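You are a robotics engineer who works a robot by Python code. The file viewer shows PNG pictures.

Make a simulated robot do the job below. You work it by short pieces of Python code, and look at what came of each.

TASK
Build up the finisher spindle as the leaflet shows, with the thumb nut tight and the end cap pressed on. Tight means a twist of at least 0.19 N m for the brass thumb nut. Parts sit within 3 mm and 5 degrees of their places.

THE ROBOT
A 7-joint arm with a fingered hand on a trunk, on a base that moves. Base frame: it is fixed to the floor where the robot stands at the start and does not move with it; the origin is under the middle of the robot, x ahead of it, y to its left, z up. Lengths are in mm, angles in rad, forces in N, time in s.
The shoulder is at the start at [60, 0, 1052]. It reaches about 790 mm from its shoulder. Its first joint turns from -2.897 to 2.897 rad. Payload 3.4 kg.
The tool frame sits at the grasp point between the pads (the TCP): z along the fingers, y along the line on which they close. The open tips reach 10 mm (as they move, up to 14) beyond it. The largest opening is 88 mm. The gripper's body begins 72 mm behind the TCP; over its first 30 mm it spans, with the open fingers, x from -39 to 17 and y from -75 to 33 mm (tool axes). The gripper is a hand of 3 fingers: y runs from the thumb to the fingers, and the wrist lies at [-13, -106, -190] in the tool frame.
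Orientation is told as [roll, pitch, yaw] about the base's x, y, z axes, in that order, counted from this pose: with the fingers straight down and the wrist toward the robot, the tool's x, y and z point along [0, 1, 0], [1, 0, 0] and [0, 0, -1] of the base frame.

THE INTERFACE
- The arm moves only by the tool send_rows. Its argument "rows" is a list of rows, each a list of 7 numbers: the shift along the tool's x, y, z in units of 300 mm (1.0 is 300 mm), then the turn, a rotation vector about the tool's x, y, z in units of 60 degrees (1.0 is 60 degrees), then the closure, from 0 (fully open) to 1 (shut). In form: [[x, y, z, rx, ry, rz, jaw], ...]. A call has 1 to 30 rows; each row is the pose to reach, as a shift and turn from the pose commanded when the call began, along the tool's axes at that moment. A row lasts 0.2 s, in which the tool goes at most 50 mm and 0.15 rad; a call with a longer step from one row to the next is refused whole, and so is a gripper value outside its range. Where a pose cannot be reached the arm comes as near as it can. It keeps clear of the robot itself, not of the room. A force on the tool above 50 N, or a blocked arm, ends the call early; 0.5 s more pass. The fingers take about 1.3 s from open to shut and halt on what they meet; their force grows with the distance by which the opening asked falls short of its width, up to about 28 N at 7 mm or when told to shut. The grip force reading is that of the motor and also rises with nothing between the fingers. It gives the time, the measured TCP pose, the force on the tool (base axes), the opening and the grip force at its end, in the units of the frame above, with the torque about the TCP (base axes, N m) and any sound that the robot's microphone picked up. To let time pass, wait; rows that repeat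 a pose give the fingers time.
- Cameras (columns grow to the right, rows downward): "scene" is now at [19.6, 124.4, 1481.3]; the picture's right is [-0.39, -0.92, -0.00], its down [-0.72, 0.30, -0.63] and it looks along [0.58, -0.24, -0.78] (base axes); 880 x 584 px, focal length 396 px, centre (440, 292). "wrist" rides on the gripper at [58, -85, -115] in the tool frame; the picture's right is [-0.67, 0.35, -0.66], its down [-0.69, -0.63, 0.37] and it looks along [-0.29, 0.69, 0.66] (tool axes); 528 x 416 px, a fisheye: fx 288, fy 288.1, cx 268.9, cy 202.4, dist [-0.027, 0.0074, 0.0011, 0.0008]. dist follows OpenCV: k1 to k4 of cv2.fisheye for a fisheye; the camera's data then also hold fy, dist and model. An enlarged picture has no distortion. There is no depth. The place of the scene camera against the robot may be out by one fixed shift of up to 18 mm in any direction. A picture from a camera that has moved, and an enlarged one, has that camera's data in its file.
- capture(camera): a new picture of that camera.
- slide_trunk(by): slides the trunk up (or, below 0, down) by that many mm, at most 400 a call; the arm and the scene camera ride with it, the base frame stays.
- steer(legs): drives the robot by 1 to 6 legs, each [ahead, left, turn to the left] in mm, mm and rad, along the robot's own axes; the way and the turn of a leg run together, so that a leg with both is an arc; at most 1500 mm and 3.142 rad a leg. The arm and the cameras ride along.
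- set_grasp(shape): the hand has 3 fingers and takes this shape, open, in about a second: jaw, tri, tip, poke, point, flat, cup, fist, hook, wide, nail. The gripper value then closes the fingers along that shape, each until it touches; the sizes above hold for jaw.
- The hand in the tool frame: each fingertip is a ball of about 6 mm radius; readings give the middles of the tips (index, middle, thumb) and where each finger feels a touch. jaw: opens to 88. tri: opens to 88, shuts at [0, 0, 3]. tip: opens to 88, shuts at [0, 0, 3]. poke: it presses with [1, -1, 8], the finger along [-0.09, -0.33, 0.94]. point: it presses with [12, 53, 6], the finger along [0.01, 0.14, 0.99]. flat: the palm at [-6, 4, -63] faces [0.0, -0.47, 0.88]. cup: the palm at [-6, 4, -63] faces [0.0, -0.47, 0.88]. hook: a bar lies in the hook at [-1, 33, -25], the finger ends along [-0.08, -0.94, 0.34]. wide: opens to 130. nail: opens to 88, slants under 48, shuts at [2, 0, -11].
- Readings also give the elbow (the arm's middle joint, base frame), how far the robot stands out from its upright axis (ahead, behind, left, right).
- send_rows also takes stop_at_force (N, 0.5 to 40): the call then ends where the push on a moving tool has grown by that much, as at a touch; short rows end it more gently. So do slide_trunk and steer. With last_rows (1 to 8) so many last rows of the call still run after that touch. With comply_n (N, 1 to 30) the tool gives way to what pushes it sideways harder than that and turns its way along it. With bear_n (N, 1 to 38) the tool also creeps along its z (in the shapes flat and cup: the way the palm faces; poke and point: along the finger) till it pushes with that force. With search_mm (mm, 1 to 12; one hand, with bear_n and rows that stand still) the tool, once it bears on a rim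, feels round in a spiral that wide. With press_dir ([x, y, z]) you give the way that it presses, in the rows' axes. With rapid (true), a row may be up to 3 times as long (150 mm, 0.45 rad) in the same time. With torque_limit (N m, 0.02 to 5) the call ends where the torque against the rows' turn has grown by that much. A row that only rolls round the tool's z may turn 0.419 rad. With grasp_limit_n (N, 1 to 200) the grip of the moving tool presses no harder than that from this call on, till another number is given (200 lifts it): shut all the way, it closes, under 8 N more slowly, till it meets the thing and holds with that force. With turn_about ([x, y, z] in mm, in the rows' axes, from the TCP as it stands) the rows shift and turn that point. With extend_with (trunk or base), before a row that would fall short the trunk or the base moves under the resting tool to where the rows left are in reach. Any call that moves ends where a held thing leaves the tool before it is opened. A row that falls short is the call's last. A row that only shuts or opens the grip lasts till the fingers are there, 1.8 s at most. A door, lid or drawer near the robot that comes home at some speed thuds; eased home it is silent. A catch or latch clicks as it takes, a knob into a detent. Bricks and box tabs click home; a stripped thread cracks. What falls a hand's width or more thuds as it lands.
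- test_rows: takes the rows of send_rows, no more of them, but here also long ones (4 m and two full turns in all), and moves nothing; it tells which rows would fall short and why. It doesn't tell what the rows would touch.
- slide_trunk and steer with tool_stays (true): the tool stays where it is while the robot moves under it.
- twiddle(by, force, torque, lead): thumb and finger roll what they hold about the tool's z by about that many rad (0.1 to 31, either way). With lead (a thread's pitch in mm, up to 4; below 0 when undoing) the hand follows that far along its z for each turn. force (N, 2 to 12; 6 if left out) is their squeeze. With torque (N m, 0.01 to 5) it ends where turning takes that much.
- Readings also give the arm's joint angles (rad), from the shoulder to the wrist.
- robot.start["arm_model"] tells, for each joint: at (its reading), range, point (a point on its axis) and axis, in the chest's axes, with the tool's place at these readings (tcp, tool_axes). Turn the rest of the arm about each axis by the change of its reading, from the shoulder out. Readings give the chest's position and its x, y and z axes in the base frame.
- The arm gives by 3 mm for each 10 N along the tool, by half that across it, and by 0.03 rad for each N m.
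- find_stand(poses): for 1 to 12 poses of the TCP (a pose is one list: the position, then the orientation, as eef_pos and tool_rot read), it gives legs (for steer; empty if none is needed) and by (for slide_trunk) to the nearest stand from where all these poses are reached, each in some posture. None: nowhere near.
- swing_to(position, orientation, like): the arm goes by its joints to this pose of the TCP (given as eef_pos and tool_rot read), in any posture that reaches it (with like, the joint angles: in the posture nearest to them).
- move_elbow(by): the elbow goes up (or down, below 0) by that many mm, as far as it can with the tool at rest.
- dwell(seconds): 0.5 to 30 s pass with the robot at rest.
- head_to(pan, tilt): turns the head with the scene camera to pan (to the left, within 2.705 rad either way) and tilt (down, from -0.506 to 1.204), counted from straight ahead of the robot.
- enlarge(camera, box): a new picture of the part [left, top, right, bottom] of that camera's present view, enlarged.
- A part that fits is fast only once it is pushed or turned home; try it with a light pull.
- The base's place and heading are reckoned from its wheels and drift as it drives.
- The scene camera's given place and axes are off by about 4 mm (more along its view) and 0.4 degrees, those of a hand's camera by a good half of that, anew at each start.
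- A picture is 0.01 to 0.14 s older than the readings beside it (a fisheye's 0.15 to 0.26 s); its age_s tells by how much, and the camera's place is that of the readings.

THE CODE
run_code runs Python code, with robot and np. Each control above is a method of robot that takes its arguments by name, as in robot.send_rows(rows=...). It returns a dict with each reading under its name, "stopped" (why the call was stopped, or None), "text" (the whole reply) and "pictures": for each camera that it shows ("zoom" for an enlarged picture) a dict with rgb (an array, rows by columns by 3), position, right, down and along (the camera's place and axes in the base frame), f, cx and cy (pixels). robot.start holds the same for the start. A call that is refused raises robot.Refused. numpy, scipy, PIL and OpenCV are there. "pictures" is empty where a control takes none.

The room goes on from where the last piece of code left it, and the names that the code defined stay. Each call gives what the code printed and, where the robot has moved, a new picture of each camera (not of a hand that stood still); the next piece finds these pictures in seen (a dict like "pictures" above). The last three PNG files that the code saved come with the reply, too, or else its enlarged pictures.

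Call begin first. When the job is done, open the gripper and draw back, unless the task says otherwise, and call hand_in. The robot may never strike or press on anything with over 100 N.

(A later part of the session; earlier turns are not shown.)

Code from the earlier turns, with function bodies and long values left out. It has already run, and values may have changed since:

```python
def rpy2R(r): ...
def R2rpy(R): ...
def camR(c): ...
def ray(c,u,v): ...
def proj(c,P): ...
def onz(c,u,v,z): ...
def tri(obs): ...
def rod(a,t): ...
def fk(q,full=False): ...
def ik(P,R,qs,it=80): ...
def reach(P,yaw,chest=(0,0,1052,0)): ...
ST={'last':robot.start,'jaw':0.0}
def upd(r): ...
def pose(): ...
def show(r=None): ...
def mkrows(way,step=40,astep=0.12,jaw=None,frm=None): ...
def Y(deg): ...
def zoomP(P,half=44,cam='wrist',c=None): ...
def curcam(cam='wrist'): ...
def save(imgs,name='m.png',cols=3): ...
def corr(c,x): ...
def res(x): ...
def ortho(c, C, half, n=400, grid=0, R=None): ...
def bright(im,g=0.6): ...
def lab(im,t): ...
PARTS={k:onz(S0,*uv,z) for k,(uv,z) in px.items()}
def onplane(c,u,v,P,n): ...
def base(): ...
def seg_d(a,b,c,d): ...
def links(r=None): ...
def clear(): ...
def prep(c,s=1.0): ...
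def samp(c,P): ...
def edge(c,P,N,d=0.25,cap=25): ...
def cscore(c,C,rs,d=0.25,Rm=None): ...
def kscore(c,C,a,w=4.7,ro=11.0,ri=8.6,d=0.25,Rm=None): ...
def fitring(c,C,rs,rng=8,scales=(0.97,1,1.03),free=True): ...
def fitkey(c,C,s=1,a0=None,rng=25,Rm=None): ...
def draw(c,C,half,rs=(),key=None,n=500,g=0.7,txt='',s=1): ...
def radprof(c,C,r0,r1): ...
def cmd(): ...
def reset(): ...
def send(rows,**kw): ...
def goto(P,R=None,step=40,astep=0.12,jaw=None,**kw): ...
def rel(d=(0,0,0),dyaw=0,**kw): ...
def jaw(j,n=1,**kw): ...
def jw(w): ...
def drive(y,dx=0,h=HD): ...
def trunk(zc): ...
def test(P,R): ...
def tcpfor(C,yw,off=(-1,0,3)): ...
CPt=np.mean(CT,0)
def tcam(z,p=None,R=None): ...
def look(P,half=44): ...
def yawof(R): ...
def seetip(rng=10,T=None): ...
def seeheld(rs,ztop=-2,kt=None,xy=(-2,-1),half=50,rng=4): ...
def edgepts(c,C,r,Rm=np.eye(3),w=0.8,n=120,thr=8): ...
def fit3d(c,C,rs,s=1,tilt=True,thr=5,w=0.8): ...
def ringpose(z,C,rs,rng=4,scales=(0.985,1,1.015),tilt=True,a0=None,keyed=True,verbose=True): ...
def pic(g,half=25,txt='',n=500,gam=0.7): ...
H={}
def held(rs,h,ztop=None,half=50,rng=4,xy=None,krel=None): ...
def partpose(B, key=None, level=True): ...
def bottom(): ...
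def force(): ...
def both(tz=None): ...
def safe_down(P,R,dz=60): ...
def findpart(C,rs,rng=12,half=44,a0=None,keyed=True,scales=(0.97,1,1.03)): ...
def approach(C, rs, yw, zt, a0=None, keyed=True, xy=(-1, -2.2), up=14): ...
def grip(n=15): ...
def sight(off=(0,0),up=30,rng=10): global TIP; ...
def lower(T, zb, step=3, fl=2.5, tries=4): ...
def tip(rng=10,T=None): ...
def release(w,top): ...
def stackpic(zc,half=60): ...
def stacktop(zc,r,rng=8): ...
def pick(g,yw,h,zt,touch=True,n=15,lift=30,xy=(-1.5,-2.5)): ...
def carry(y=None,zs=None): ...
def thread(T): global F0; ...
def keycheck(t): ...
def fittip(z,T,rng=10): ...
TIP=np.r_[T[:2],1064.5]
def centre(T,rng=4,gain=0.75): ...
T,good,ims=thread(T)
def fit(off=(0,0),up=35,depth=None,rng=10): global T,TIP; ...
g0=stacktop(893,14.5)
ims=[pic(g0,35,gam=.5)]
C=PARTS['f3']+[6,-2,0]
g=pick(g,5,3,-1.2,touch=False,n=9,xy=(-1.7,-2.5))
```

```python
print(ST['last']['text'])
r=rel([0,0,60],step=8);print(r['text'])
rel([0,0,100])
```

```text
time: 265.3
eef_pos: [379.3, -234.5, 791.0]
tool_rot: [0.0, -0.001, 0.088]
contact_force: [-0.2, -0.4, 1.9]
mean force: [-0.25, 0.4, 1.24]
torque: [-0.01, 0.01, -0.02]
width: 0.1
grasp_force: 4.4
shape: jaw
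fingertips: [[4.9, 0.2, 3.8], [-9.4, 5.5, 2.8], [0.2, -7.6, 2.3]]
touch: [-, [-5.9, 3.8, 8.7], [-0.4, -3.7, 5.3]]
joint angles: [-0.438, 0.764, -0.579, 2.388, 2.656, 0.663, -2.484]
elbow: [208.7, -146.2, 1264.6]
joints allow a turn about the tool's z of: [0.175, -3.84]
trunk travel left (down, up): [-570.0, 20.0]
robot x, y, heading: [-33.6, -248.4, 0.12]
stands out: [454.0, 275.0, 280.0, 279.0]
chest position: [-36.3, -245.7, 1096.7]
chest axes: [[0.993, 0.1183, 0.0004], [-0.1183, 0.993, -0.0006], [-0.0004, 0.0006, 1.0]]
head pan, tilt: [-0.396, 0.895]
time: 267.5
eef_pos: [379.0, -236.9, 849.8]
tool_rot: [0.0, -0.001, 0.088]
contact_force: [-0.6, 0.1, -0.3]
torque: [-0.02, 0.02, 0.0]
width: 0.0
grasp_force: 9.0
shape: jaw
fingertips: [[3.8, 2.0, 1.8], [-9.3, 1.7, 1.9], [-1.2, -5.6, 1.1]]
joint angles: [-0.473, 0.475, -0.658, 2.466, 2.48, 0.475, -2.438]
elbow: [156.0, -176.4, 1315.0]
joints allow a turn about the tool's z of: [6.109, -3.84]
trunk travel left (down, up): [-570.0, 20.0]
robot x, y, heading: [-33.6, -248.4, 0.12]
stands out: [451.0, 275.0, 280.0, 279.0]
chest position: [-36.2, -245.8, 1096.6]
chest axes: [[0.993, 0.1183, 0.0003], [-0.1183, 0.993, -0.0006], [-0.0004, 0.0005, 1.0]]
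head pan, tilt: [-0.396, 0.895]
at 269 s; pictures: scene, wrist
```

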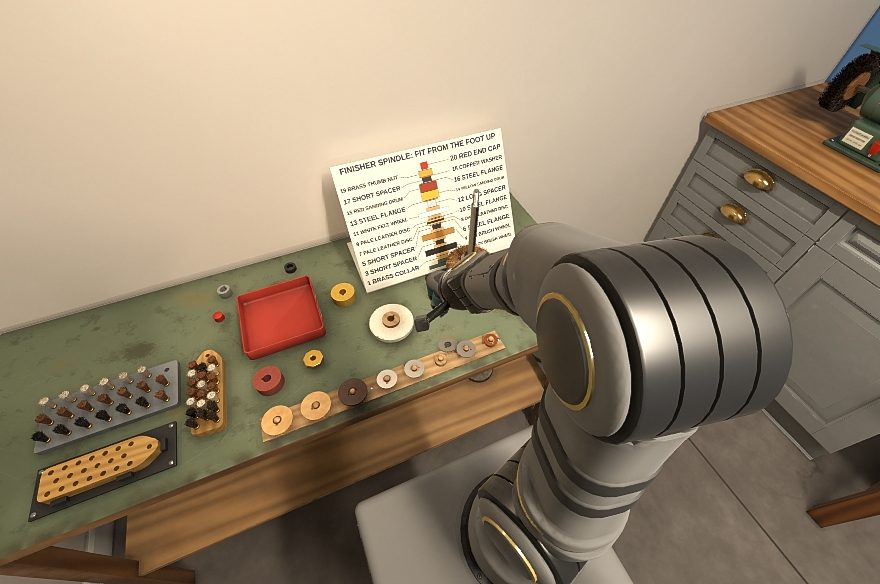

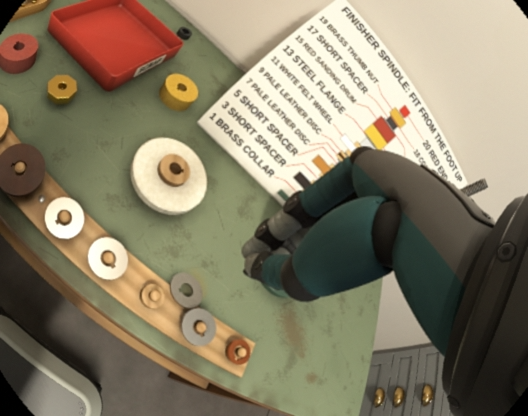

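```python
w=tcam(seen['wrist']);Cf=onz(w,186,290,767);print(Cf)
z=look(Cf,50);g=ringpose(z,Cf,[8.3,21],8,scales=(0.95,0.98,1,1.02))
zs=zoomP(Cf,45,'scene')
save([z['rgb'],pic(g,40)],'a.png');save([zs['rgb']],'b.png')
```

```text
[ 412.68 -265.79  767.  ]
ring at plane [ 413.2  -266.92  767.  ] by scale [ 411.75 -265.96  770.48] r [ 8.32 21.28] tilt [6.39 2.01] inl 90 160 sc 14.3 key 134.5 13.7
at 269 s; pictures: a.png, b.png
```

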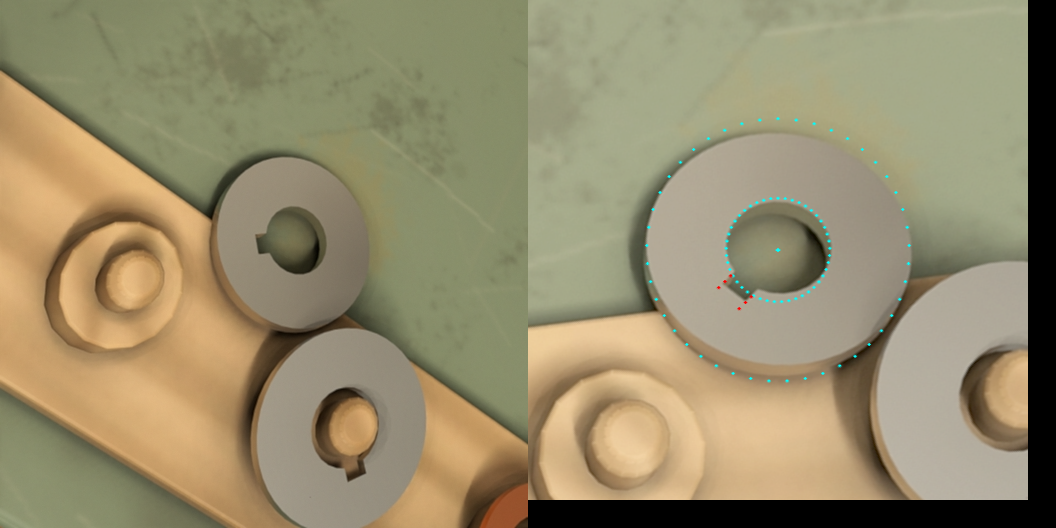

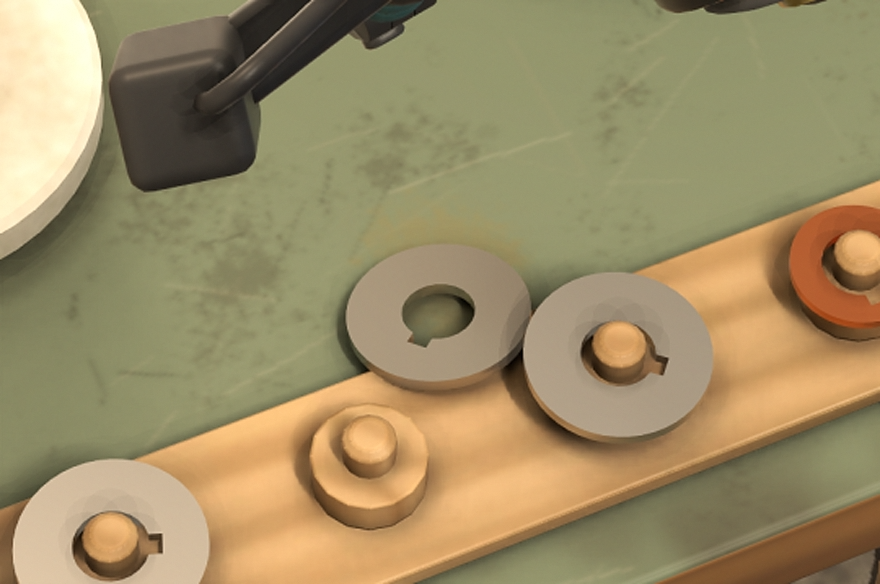

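```python
FALL=g['C'].copy()
jaw(jw(54),1)
DOFF=np.array([375.5,-239.2,781.3])-PARTS['f3']
C=PARTS['f1']+DOFF
goto(C+[0,0,120],7);goto(C+[0,0,40],7)
g=findpart(C,[8.3,21],6)
def settle(C,rs,R,zt,xy=(-1.7,-2.2),a0=None,n=3,tol=0.5):
    for i in range(n):
        p,_=cmd();g2=findpart(C,rs,3,55,a0=a0,scales=(0.985,1,1.015),keyed=False);t=R.T@(g2['C']-p);e=t-np.array([*xy,zt]);print('   in tool',t)
        C=g2['C']
        if (abs(e[2])<tol and np.abs(e[:2]).max()<1.0) or np.abs(e).max()>6:break
        rel(R@e*np.array([.8,.8,.9]))
    return g2,t
g,P,R=approach(g['C'],[8.3,21],7,-1.2,g['key']);kk=g['key']
goto(P+[0,0,1],R,step=3,stop_at_force=2.5)
g2,t=settle(g['C'],[8.3,21],R,-1.2)
r=jaw(jw(44),3);print(r['width'],r['fingertips'],r.get('touch'))
g3=findpart(g2['C'],[8.3,21],3,60)
save([g2['z']['rgb'],g3['z']['rgb']],'a.png')
```

```text
ring at plane [ 360.58 -118.9   781.3 ] by scale [ 360.58 -118.9   781.3 ] r [ 8.32 20.99] tilt [0.13 0.09] inl 181 217 sc 21.3 key 170.5 25.0
ring at plane [ 360.35 -118.78  781.3 ] by scale [ 361.38 -119.34  779.85] r [ 8.22 20.76] tilt [0.15 0.08] inl 167 194 sc 19.2 key 170.5 25.0
ring at plane [ 361.88 -120.84  779.85] by scale [ 361.4  -120.57  780.46] r [ 8.35 21.11] tilt [0.11 0.17] inl 155 182 sc 18.2 key None 0.0
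   in tool [-2.26 -2.41 -0.61]
ring at plane [ 362.87 -121.52  780.46] by scale [ 361.96 -121.01  781.59] r [ 8.39 21.21] tilt [0.19 0.11] inl 151 174 sc 17.5 key None 0.0
   in tool [-2.39 -1.77 -2.15]
ring at plane [ 362.4  -121.52  781.59] by scale [ 361.88 -121.23  782.23] r [ 8.35 21.12] tilt [0.11 0.15] inl 149 172 sc 17.7 key None 0.0
   in tool [-2.44 -2.1  -1.72]
44.5 [[5.2, 27.9, 4.5], [-9.6, 29.1, 2.7], [-0.4, -27.7, 2.2]] None
ring at plane [ 361.41 -120.59  782.23] by scale [ 361.54 -120.67  782.07] r [ 8.29 20.97] tilt [0.13 0.17] inl 141 168 sc 17.1 key 170.5 25.0
at 279 s; pictures: scene, wrist, a.png
```

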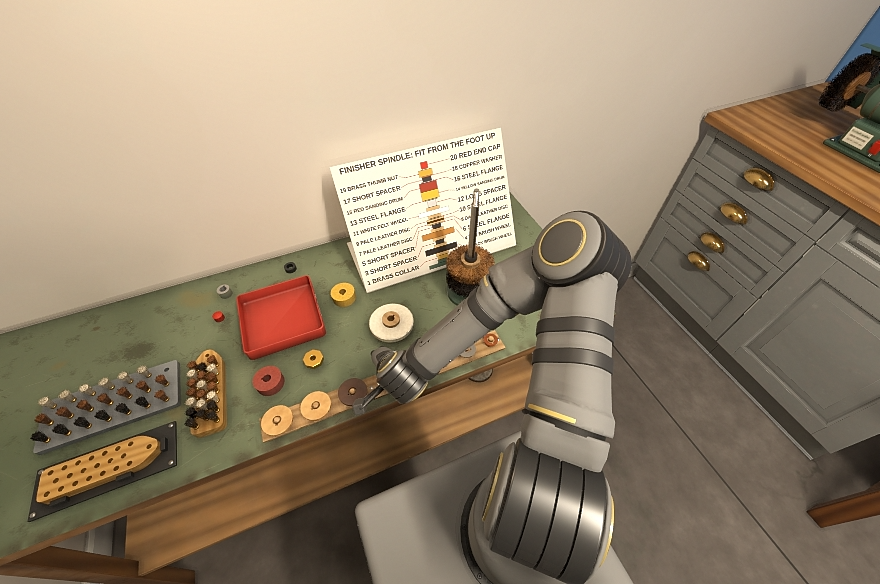

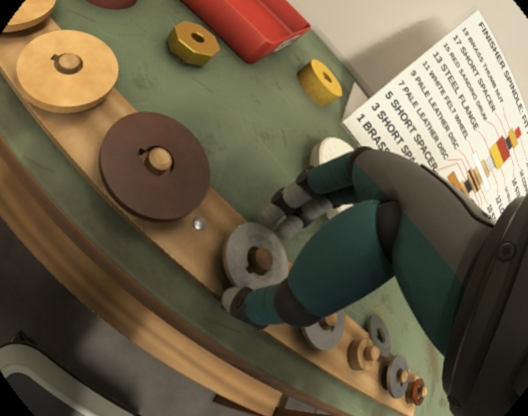

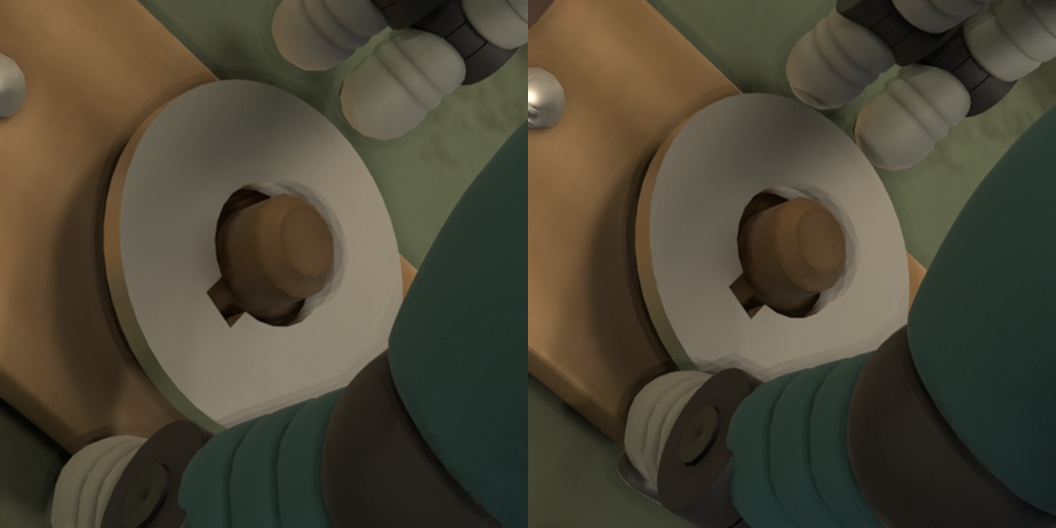

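```python
z=g3['z'];p,R=cmd()
for uv,ft in [((297,68),(5,28.3)),((368,128),(-9,28.5)),((140,425),(0,-27.7))]:
    d=R.T@ray(z,*uv);print(ft,[ (CPt+d*(zz-CPt[2])/d[2]).round(1) for zz in (-2,0,2,4)])
print(R.T@(g3['C']-p))
r=jaw(1,1,grasp_limit_n=3);print(r['width'],r['grasp_force'],r['fingertips'],r.get('touch'))
r=jaw(1,3);print(r['width'],r['grasp_force'],r['fingertips'],r.get('touch'),r['mean force'])
g4=held([8.3,21],3,ztop=-1.6,half=60)
save([g4['z']['rgb'],pic(g4,30)],'a.png')
```

```text
(5, 28.3) [array([ 6.7, 23.5, -2. ]), array([ 5.8, 25.4,  0. ]), array([ 4.8, 27.4,  2. ]), array([ 3.9, 29.3,  4. ])]
(-9, 28.5) [array([-7.6, 25.1, -2. ]), array([-8.8, 27. ,  0. ]), array([-10.,  29.,   2.]), array([-11.2,  31. ,   4. ])]
(0, -27.7) [array([  3.4, -31. ,  -2. ]), array([  2.4, -30. ,   0. ]), array([  1.4, -29.1,   2. ]), array([  0.4, -28.1,   4. ])]
[-1.36 -2.6  -1.07]
36.5 2.8 [[5.0, 24.6, 3.6], [-8.3, 25.8, 2.6], [0.1, -26.2, 3.3]] [[3.9, 19.3, 5.0], [-7.8, 20.3, 2.9], [-0.1, -21.6, 3.3]]
37.2 3.1 [[5.8, 23.5, 3.3], [-8.3, 25.8, 2.6], [0.0, -26.1, 1.6]] [[3.9, 19.3, 2.8], [-8.2, 20.4, 2.9], [-0.1, -20.9, 2.5]] [-0.17, -0.19, -0.14]
ring at plane [ 361.92 -120.51  782.6 ] by scale [ 362.24 -120.69  782.2 ] r [ 8.29 20.92] tilt [ 0.36 -0.73] inl 127 168 sc 16.4 key 170.5 25.0
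  in tool [-1.47 -1.91 -1.2 ] n [-0.8   0.38] krel 163.5
at 281 s; pictures: scene, wrist, a.png
```

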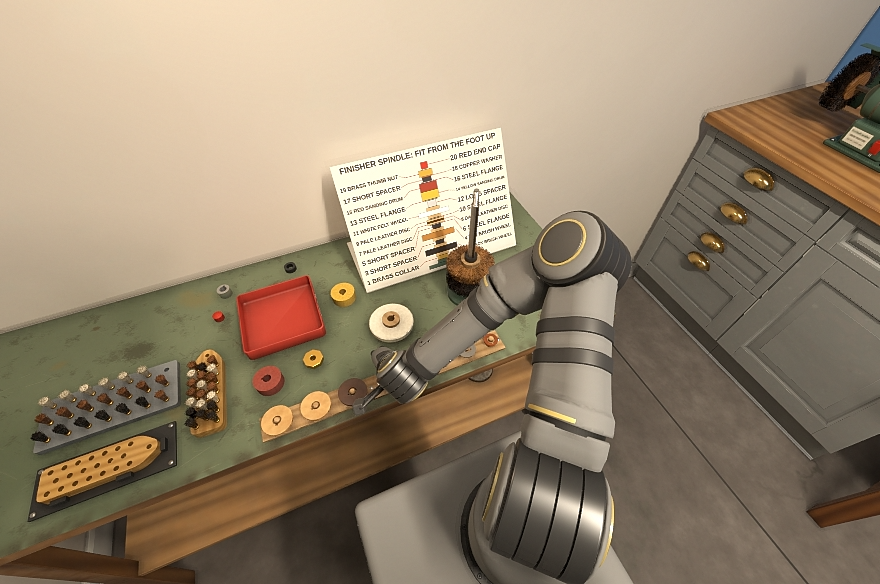

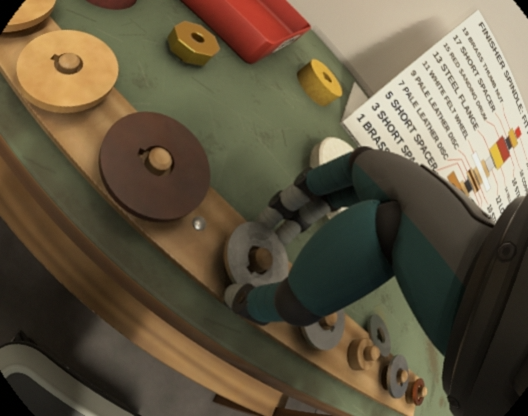

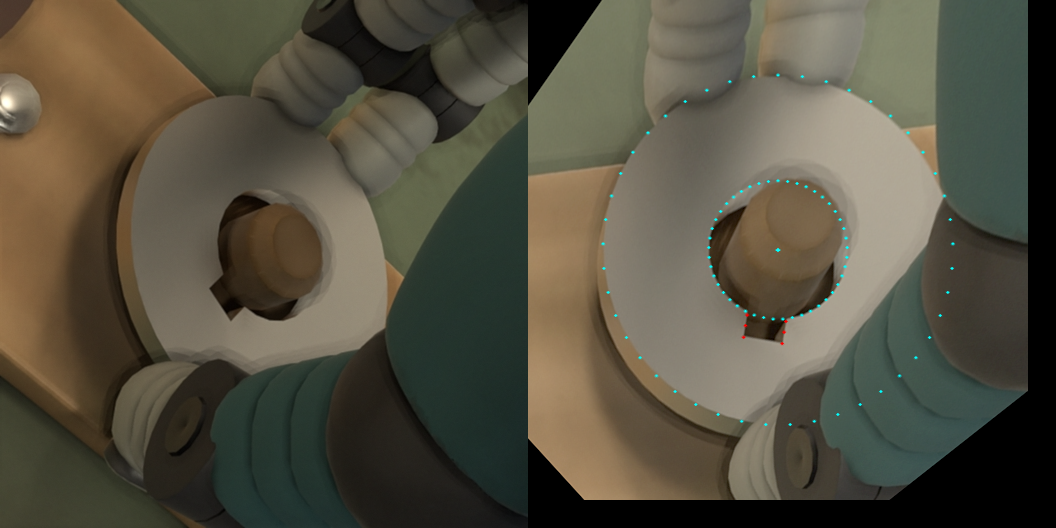

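```python
rel([0,0,4],step=2);g4=held([8.3,21],3,half=60,krel=H['krel']);show()
if np.abs(np.degrees(H['n'][:2])).max()<4:
    rel([0,0,20],step=4);g4=held([8.3,21],3,half=60,krel=H['krel']);show()
    upd(robot.dwell(seconds=3));g4=held([8.3,21],3,half=60,krel=H['krel']);print(ST['last']['fingertips'],ST['last'].get('touch'))
save([g4['z']['rgb'],pic(g4,30)],'a.png')
```

```text
ring at plane [ 362.27 -120.68  786.  ] by scale [ 362.33 -120.71  785.92] r [ 8.29 20.99] tilt [ 0.72 -3.09] inl 135 162 sc 14.7 key 170.5 25.0
  in tool [-1.53 -1.93 -1.12] n [-3.19  0.47] krel 163.5
t 281.5 pos [364.5, -118.8, 784.0] rot [-0.06 -0.23  7.05] F [0.9, 0.1, -0.7] T [0.02, -0.02, -0.01] w 37.2 g 3.1
ring at plane [ 362.43 -120.68  805.82] by scale [ 362.4  -120.66  805.87] r [ 8.34 20.99] tilt [ 0.68 -3.08] inl 172 184 sc 14.0 key 170.5 24.2
  in tool [-1.51 -1.97 -1.17] n [-3.18  0.45] krel 163.5
t 282.9 pos [364.6, -118.8, 804.3] rot [-0.06 -0.23  7.1 ] F [0.0, 0.2, -0.2] T [0.02, 0.0, 0.03] w 37.7 g 3.0
ring at plane [ 361.97 -120.35  805.87] by scale [ 361.94 -120.34  805.91] r [ 8.35 20.99] tilt [-0.6  -1.01] inl 167 182 sc 16.4 key 169.5 23.3
  in tool [-1.13 -2.39 -1.21] n [-0.97 -0.56] krel 162.5
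[[5.8, 23.5, 3.3], [-9.8, 24.5, 3.0], [0.8, -26.3, 4.2]] [[3.7, 18.7, 3.2], [-8.8, 19.7, 3.5], [0.8, -20.9, 3.4]]
at 286 s; pictures: scene, wrist, a.png
```

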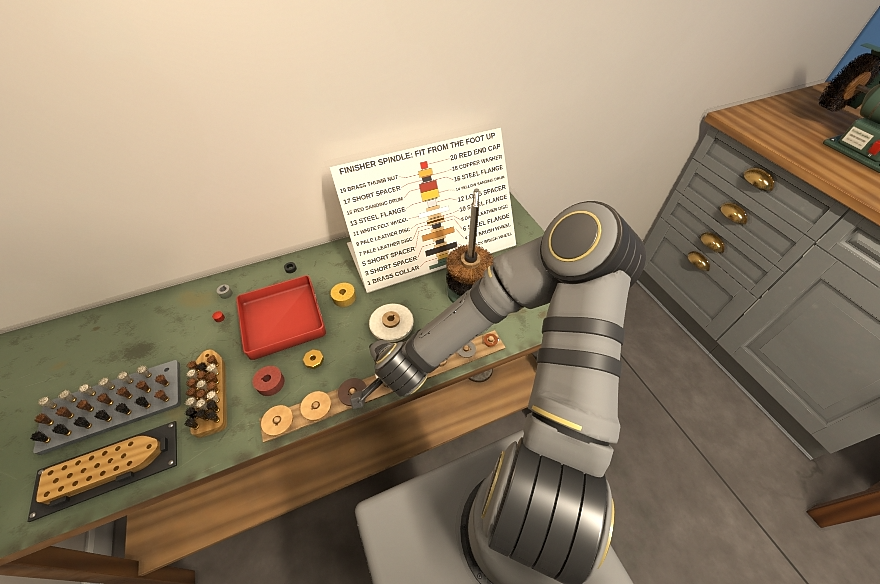

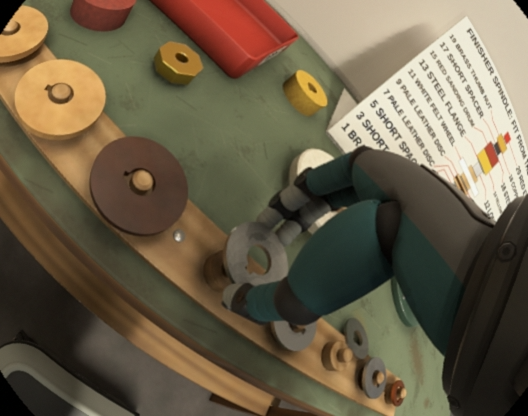

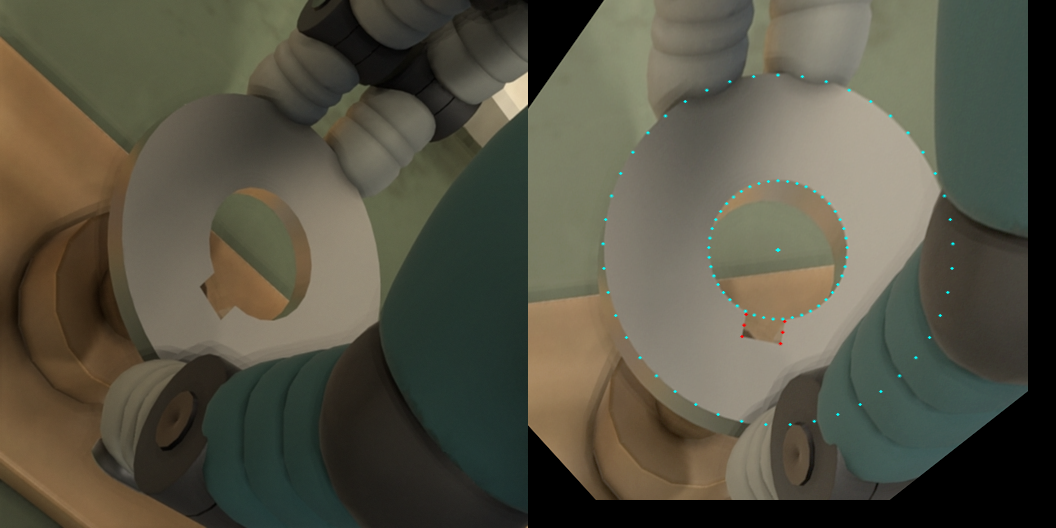

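```python
def carry(zs=None):
    p,R=cmd();zs=zs or 1112+H['h']
    goto([p[0],p[1],p[2]+100],step=25);print(clear());goto([p[0],p[1],zs],step=30)
carry()
print(test(*partpose(TIP+[0,0,35])))
g,t=sight((0,0),35,14)
save([pic(g,30),pic(t),keycheck(t)],'a.png')
```

```text
[465, 361, 331, 304]
would fall short: row 4 (row 4: joint 2, 7 at its end (1 is at the shoulder); short by 66.0 mm and 0.07 rad; another posture of the arm reaches the last pose; with extend_with the robot looks for a place from which the rows are in reach)
fingertips at the last pose, as now bent (base frame): [[570.0, -346.0, 1097.0], [576.0, -359.0, 1097.0], [527.0, -371.0, 1097.0]]
OFF [-42.37  49.54   0.16] time: 291.6
eef_pos: [506.6, -309.6, 1115.2]
tool_rot: [-0.012, 0.008, 0.351]
contact_force: [-0.5, 0.9, -0.5]
torque: [-0.02, -0.02, -0.02]
width: 37.1
grasp_force: 3.1
shape: jaw
fingertips: [[5.8, 
OFF [-41.87  49.34  13.85] time: 292.2
eef_pos: [507.1, -309.8, 1115.1]
tool_rot: [-0.014, 0.008, 0.351]
contact_force: [0.7, 0.2, -0.2]
torque: [0.02, 0.0, 0.0]
width: 37.1
grasp_force: 3.5
shape: jaw
fingertips: [[5.8, 23.5, 
ring at plane [ 505.99 -311.6  1116.34] by scale [ 505.92 -311.59 1116.42] r [ 8.37 20.99] tilt [ 0.74 -1.43] inl 159 183 sc 18.4 key 183.1 20.1
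  in tool [-1.29 -1.73 -1.28] n [-2.4  -0.25] krel 163.0
tip plane [ 560.   -354.97 1064.5 ] scale [ 561.99 -355.92 1062.35] r [4.96] inl 25 inner 3.0
key seen at 198.2 1.6
at 292 s; pictures: scene, wrist, a.png
```

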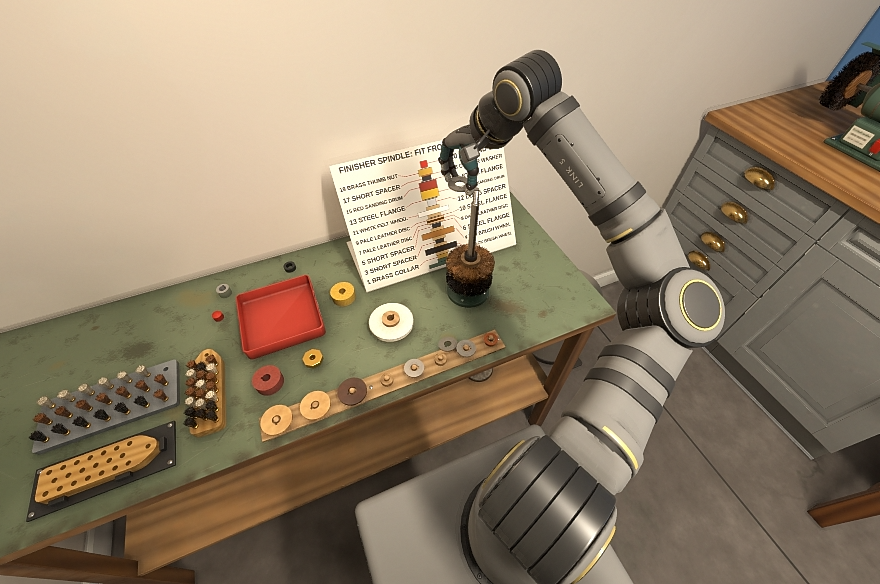

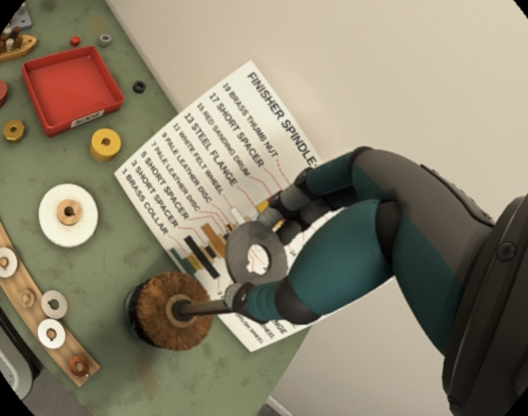

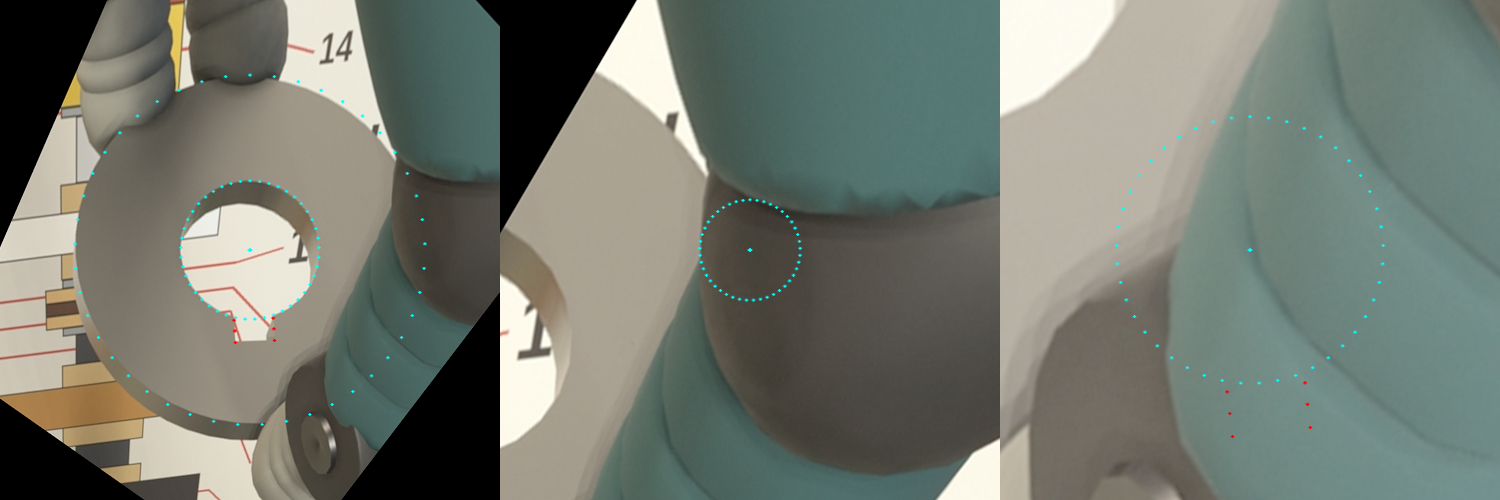

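```python
print(ST['last']['joint angles'],ST['last']['elbow'])
goto([450,-260,1130],step=20);print(ST['last']['joint angles'])
r=upd(robot.move_elbow(by=250));reset();print(r['text'])
print(test(*partpose(TIP+[0,0,35])))
```

```text
[-1.922, -1.447, -1.035, 1.541, 1.595, -1.478, -3.012] [163.7, -455.8, 1143.9]
[-1.721, -1.23, -1.087, 1.817, 1.834, -1.319, -2.82]
time: 294.9
eef_pos: [452.0, -260.1, 1128.9]
tool_rot: [-0.007, 0.006, 0.349]
contact_force: [0.8, -1.0, -0.7]
torque: [0.01, 0.02, -0.03]
width: 37.1
grasp_force: 2.8
shape: jaw
fingertips: [[5.8, 23.5, 3.3], [-9.8, 24.5, 3.0], [-0.4, -25.6, 2.5]]
touch: [[4.4, 19.8, 3.1], [-6.3, 20.6, 3.0], [0.5, -19.9, 3.5]]
joint angles: [-1.536, -0.855, -1.258, 1.819, 2.244, -1.0, -2.995]
elbow: [72.3, -426.9, 1275.7]
out of reach, approached as far as the arm can: row 1
trunk travel left (down, up): [-570.0, 20.0]
robot x, y, heading: [-33.6, -248.4, 0.12]
stands out: [539.0, 275.0, 280.0, 279.0]
chest position: [-36.9, -246.7, 1097.1]
chest axes: [[0.993, 0.1183, 0.0004], [-0.1183, 0.993, -0.0001], [-0.0004, 0.0, 1.0]]
head pan, tilt: [-0.396, 0.895]
would fall short: row 2 (row 2: joint 2, 7 at its end (1 is at the shoulder); short by 73.0 mm and 0.052 rad; another posture of the arm reaches the last pose; with extend_with the robot looks for a place from which the rows are in reach)
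fingertips at the last pose, as now bent (base frame): [[569.0, -343.0, 1098.0], [574.0, -356.0, 1098.0], [526.0, -367.0, 1098.0]]
at 295 s; pictures: scene, wrist
```

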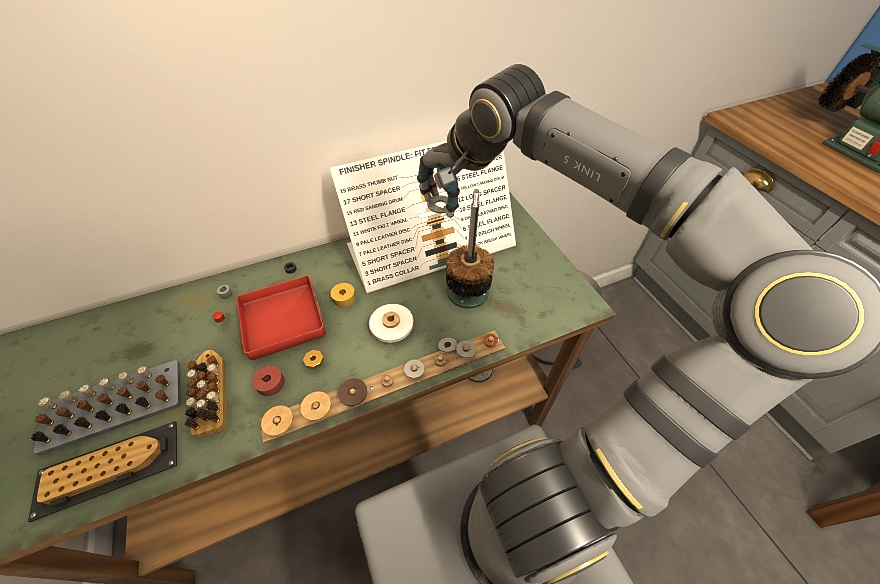

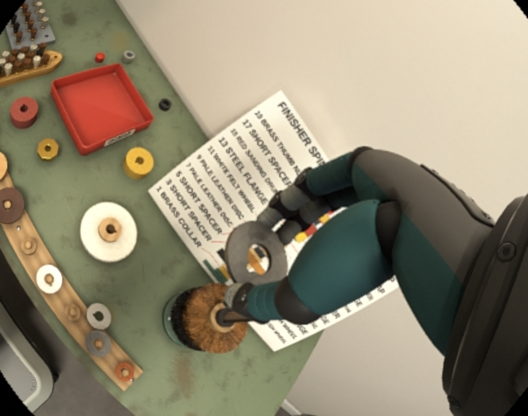

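```python
goto([450,-230,1135],step=20);print(ST['last']['joint angles'])
drive(-430,dx=-40);show();print(ST['last']['joint angles'])
P,R=partpose(TIP+[0,0,35])
rows=mkrows([(P,R),(P-[0,0,90],R)],step=30,astep=.2,frm=cmd());print(robot.test_rows(rows=rows)['text'])
```

```text
[-1.585, -0.834, -1.229, 1.833, 2.218, -1.012, -2.904]
base [57.1, -422.9, 0.121] tcp [540.3, -407.9, 1134.9]
t 297.8 pos [540.3, -407.9, 1134.9] rot [-0.29  0.34 20.23] F [-1.1, -1.4, -0.1] T [0.0, 0.0, 0.01] w 37.1 g 2.7
[-1.585, -0.834, -1.23, 1.833, 2.218, -1.011, -2.902]
every row is in reach
fingertips at the last pose, as now bent (base frame): [[568.0, -345.0, 1008.0], [574.0, -358.0, 1009.0], [525.0, -369.0, 1008.0]]
at 298 s; pictures: scene, wrist
```

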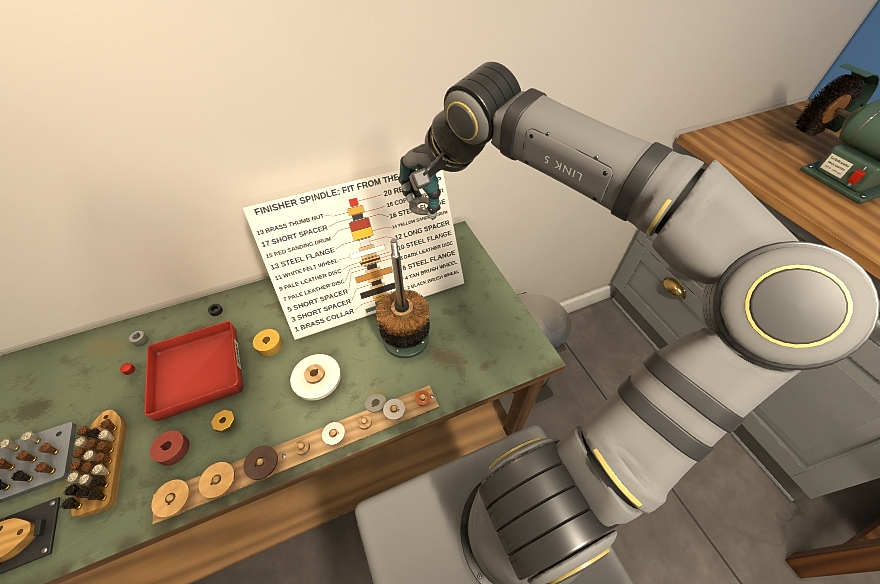

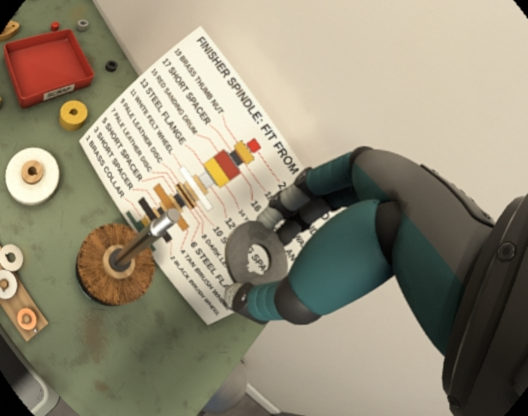

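```python
g,t=sight((0,0),40,14);ims=[pic(t),keycheck(t)]
T=(t['C']+t['Cp'])/2;TIP=np.r_[T[:2],1064.5]
if t['inl']>70:
    goto(*partpose(T+[0,0,12]),step=10);goto(*partpose(T+[0,0,2.5]),step=5);F0=force()
    g,t,T,good=centre(T,5,gain=0.9);ims+=[pic(g,25)]
    g,t,T,good=centre(T,5,gain=0.8);ims+=[pic(g,25)]
print(ST['last']['joint angles']);save(ims,'a.png',2)
```

```text
ring at plane [ 547.45 -361.1  1107.11] by scale [ 547.27 -361.06 1107.31] r [ 8.37 21.02] tilt [ 0.04 -0.09] inl 151 173 sc 17.9 key 186.7 21.1
  in tool [-1.22 -1.82 -1.48] n [-2.5  -0.21] krel 163.0
tip plane [ 547.93 -360.69 1064.5 ] scale [ 549.87 -361.17 1061.61] r [4.93] inl 98 inner 0.6
key seen at 187.7 21.8
ring at plane [ 548.9  -360.95 1068.65] by scale [ 548.89 -360.95 1068.66] r [ 8.35 20.98] tilt [-0.03 -0.04] inl 157 182 sc 18.3 key 187.7 24.8
  in tool [-1.22 -1.83 -1.49] n [-2.51 -0.23] krel 164.0
tip plane [ 551.02 -359.89 1063.06] scale [ 551.36 -359.97 1062.68] r [5.] inl 91 inner 3.1
   tip - top [ 2.37  1.01 -5.87] move [1.6  1.04] True
ring at plane [ 550.61 -359.9  1068.6 ] by scale [ 550.59 -359.9  1068.62] r [ 8.35 20.99] tilt [ 0.   -0.05] inl 163 185 sc 18.5 key 187.8 24.8
  in tool [-1.2  -1.84 -1.51] n [-2.52 -0.19] krel 164.0
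tip plane [ 552.26 -359.49 1062.79] scale [ 552.11 -359.45 1062.96] r [5.03] inl 80 inner 2.4
   tip - top [ 1.56  0.44 -5.71] move [0.92 0.43] True
[-1.763, -0.846, -1.398, 1.95, 2.028, -0.852, -2.745]
at 304 s; pictures: scene, wrist, a.png
```

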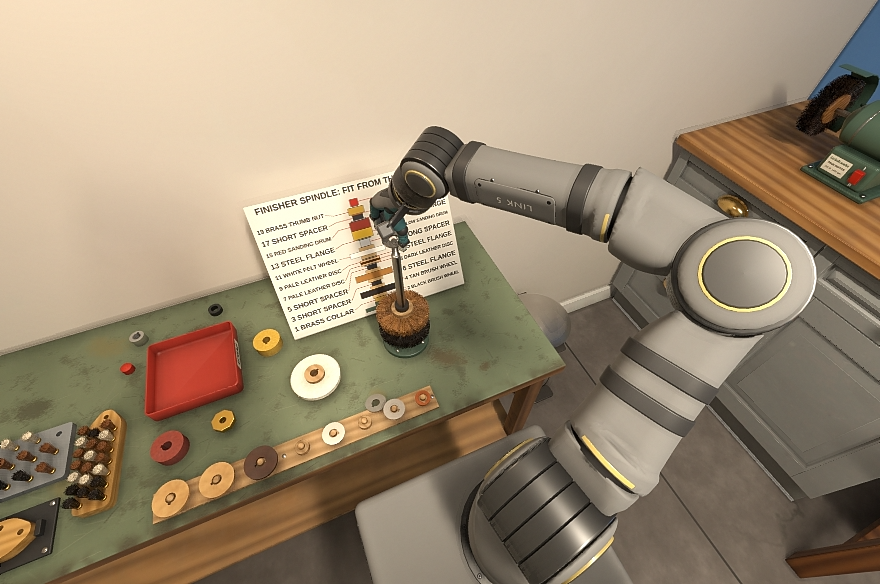

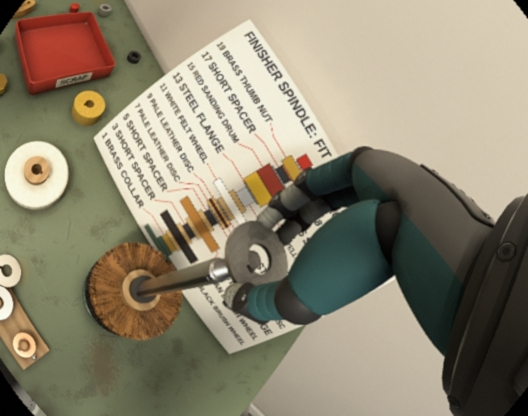

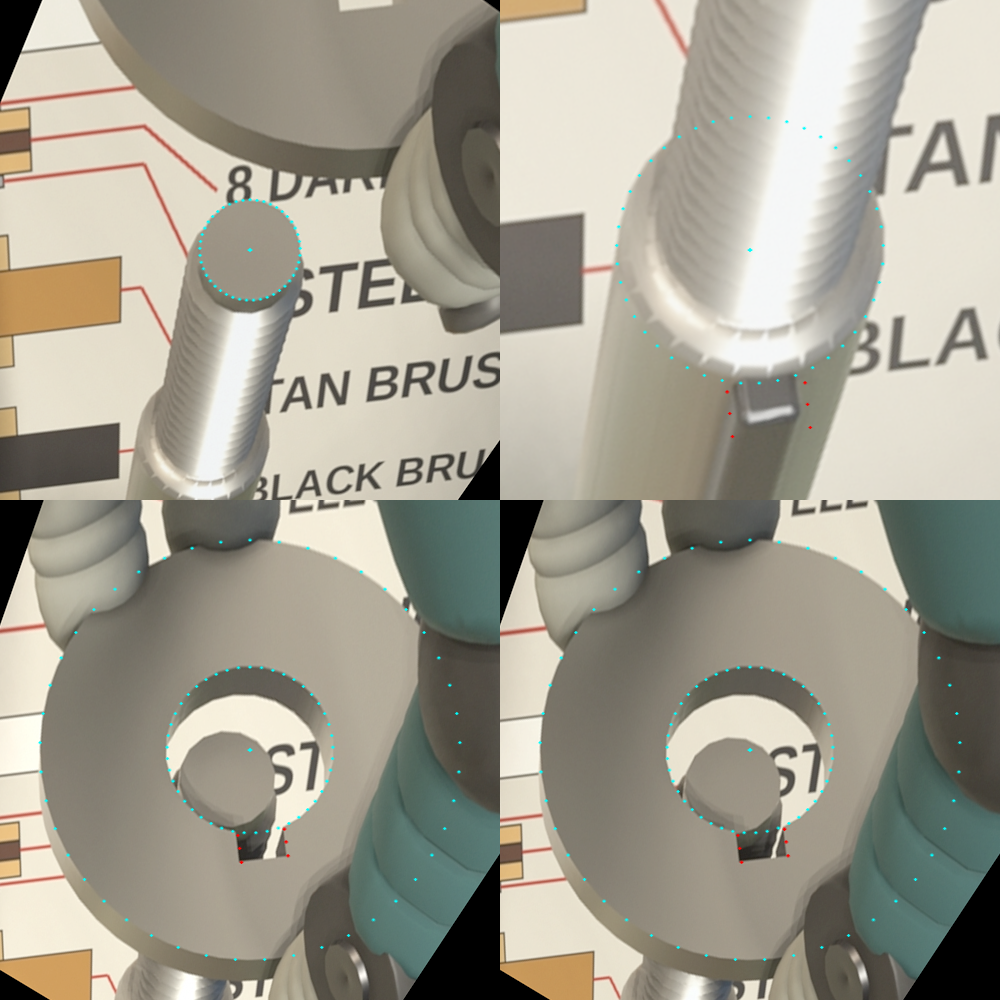

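```python
ok=lower(T,T[2]-9,step=3,fl=2);g,t,T,good=centre(T,4,gain=0.7);ims=[pic(g,25)]
ok=lower(T,T[2]-20,step=3,fl=2);g,t,T,good=centre(T,4,gain=0.6);ims+=[pic(g,25)]
ok=lower(T,T[2]-30,step=2,fl=2);g=held(H['rs'],3,krel=H['krel'],rng=2);ims+=[pic(g,25)]
save(ims,'a.png',3)
```

```text
bottom [ 551.17 -359.61 1054.  ] depth 8.9 F [-0.04 -0.09  0.23] T [0.0, -0.02, 0.02]
ring at plane [ 551.18 -359.62 1057.  ] by scale [ 551.16 -359.62 1057.02] r [ 8.35 20.99] tilt [-0.01 -0.06] inl 118 158 sc 15.2 key 186.8 25.0
  in tool [-1.2  -1.85 -1.53] n [-2.5  -0.18] krel 163.0
tip plane [ 552.47 -360.14 1062.91] scale [ 551.32 -359.85 1064.06] r [5.08] inl 122 inner 0.7
   tip - top [ 0.5  -0.32  6.72] move [ 0.23 -0.2 ] True
   bottom [ 551.19 -359.79 1043.95] depth 19.8 F [-0.31  0.05  0.1 ] T [0.03, -0.01, -0.02]
ring at plane [ 551.19 -359.78 1046.95] by scale [ 551.34 -359.81 1046.79] r [ 8.33 20.95] tilt [-0.06  0.01] inl 101 159 sc 14.8 key 186.8 25.0
  in tool [-1.27 -1.72 -1.35] n [-2.4  -0.19] krel 163.0
tip plane [ 552.2  -360.07 1063.72] scale [ 552.08 -360.04 1063.82] r [5.03] inl 105 inner 0.8
   tip - top [ 0.92 -0.25 16.84] move [ 0.39 -0.11] True
   bottom [ 551.24 -359.98 1033.79] depth 30.0 F [ 0.07  0.42 -0.25] T [0.03, 0.02, -0.02]
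ring at plane [ 551.22 -359.97 1036.79] by scale [ 551.32 -360.   1036.67] r [ 8.32 20.97] tilt [-0.  -0.1] inl 111 162 sc 16.2 key 186.8 25.0
  in tool [-1.25 -1.77 -1.4 ] n [-2.52 -0.18] krel 163.0
at 311 s; pictures: scene, wrist, a.png
```

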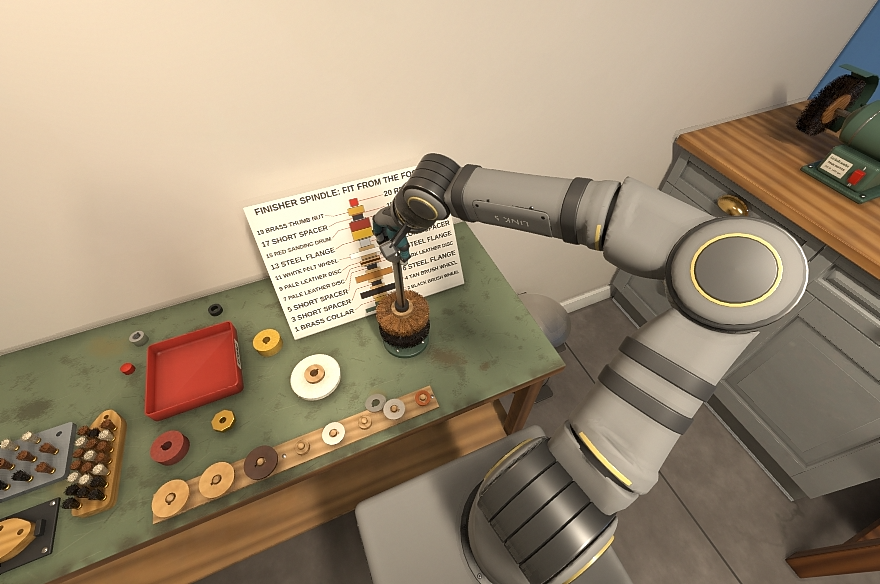

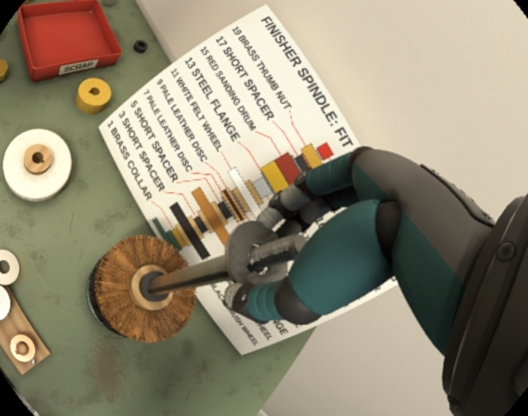

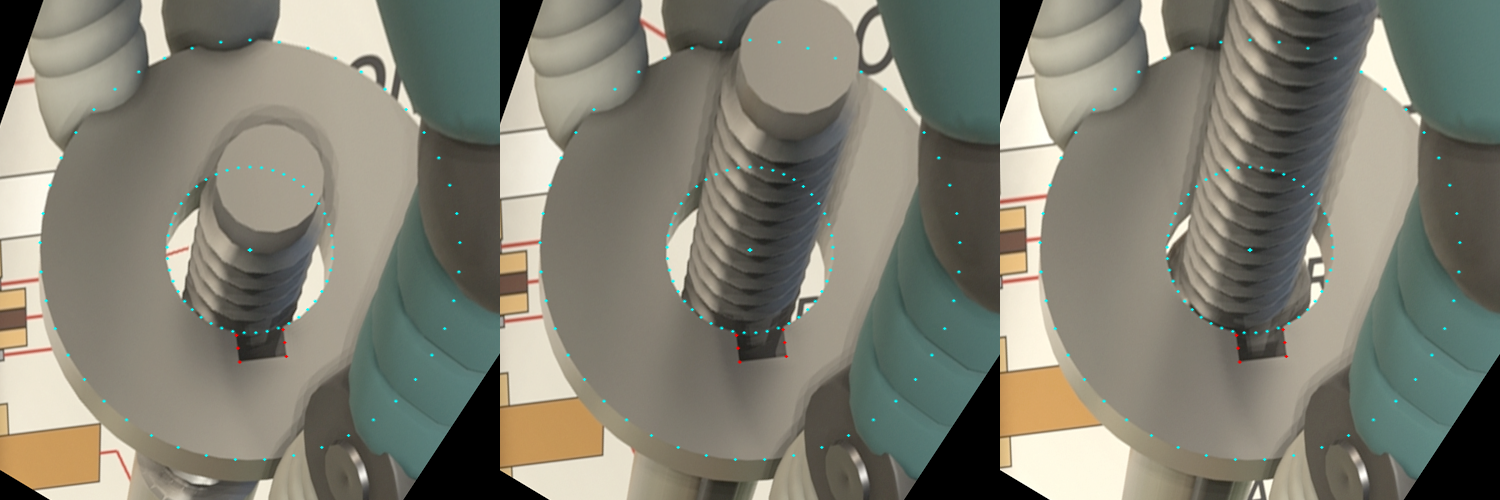

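```python
def ease(T,depth=44,st=2.0):
    H0=dict(H);ims=[]
    while T[2]-bottom()[2]<depth:
        rel([0,0,-st],step=1);f=force()-F0
        g=held(H['rs'],H['h'],krel=H0['krel'],rng=2);dt=H['t']-H0['t'];dn=np.degrees(np.linalg.norm(H['n']-H0['n']));H.update(H0)
        print('  depth',round(T[2]-bottom()[2],1),'F',f,'shift',dt,'tilt',round(dn,1))
        if dn>4 or np.linalg.norm(dt)>2.2 or f[2]>2 or g['inl']<60: print('SNAG');return False,g
    return True,g
ok,g=ease(T);save([pic(g,25),g['z']['rgb']],'a.png')
```

```text
ring at plane [ 551.59 -360.19 1034.81] by scale [ 551.42 -360.15 1034.99] r [ 8.35 21.02] tilt [ 1.24 -2.34] inl 100 158 sc 14.5 key 186.8 25.0
  in tool [-1.29 -1.73 -1.57] n [-5.06  0.06] krel 163.0
  depth 32.0 F [-0.08  0.08  0.66] shift [-0.04  0.05 -0.17] tilt 2.6
ring at plane [ 553.05 -362.18 1032.9 ] by scale [ 548.21 -360.9  1038.02] r [ 8.53 22.09] tilt [ 1.37 -3.31] inl 47 116 sc 11.1 key 182.3 23.0
  in tool [-0.87 -4.97 -6.53] n [-5.99 -0.22] krel 158.5
  depth 33.9 F [-1.79 -0.98  0.6 ] shift [ 0.38 -3.2  -5.13] tilt 3.5
SNAG
at 313 s; pictures: scene, wrist, a.png
```

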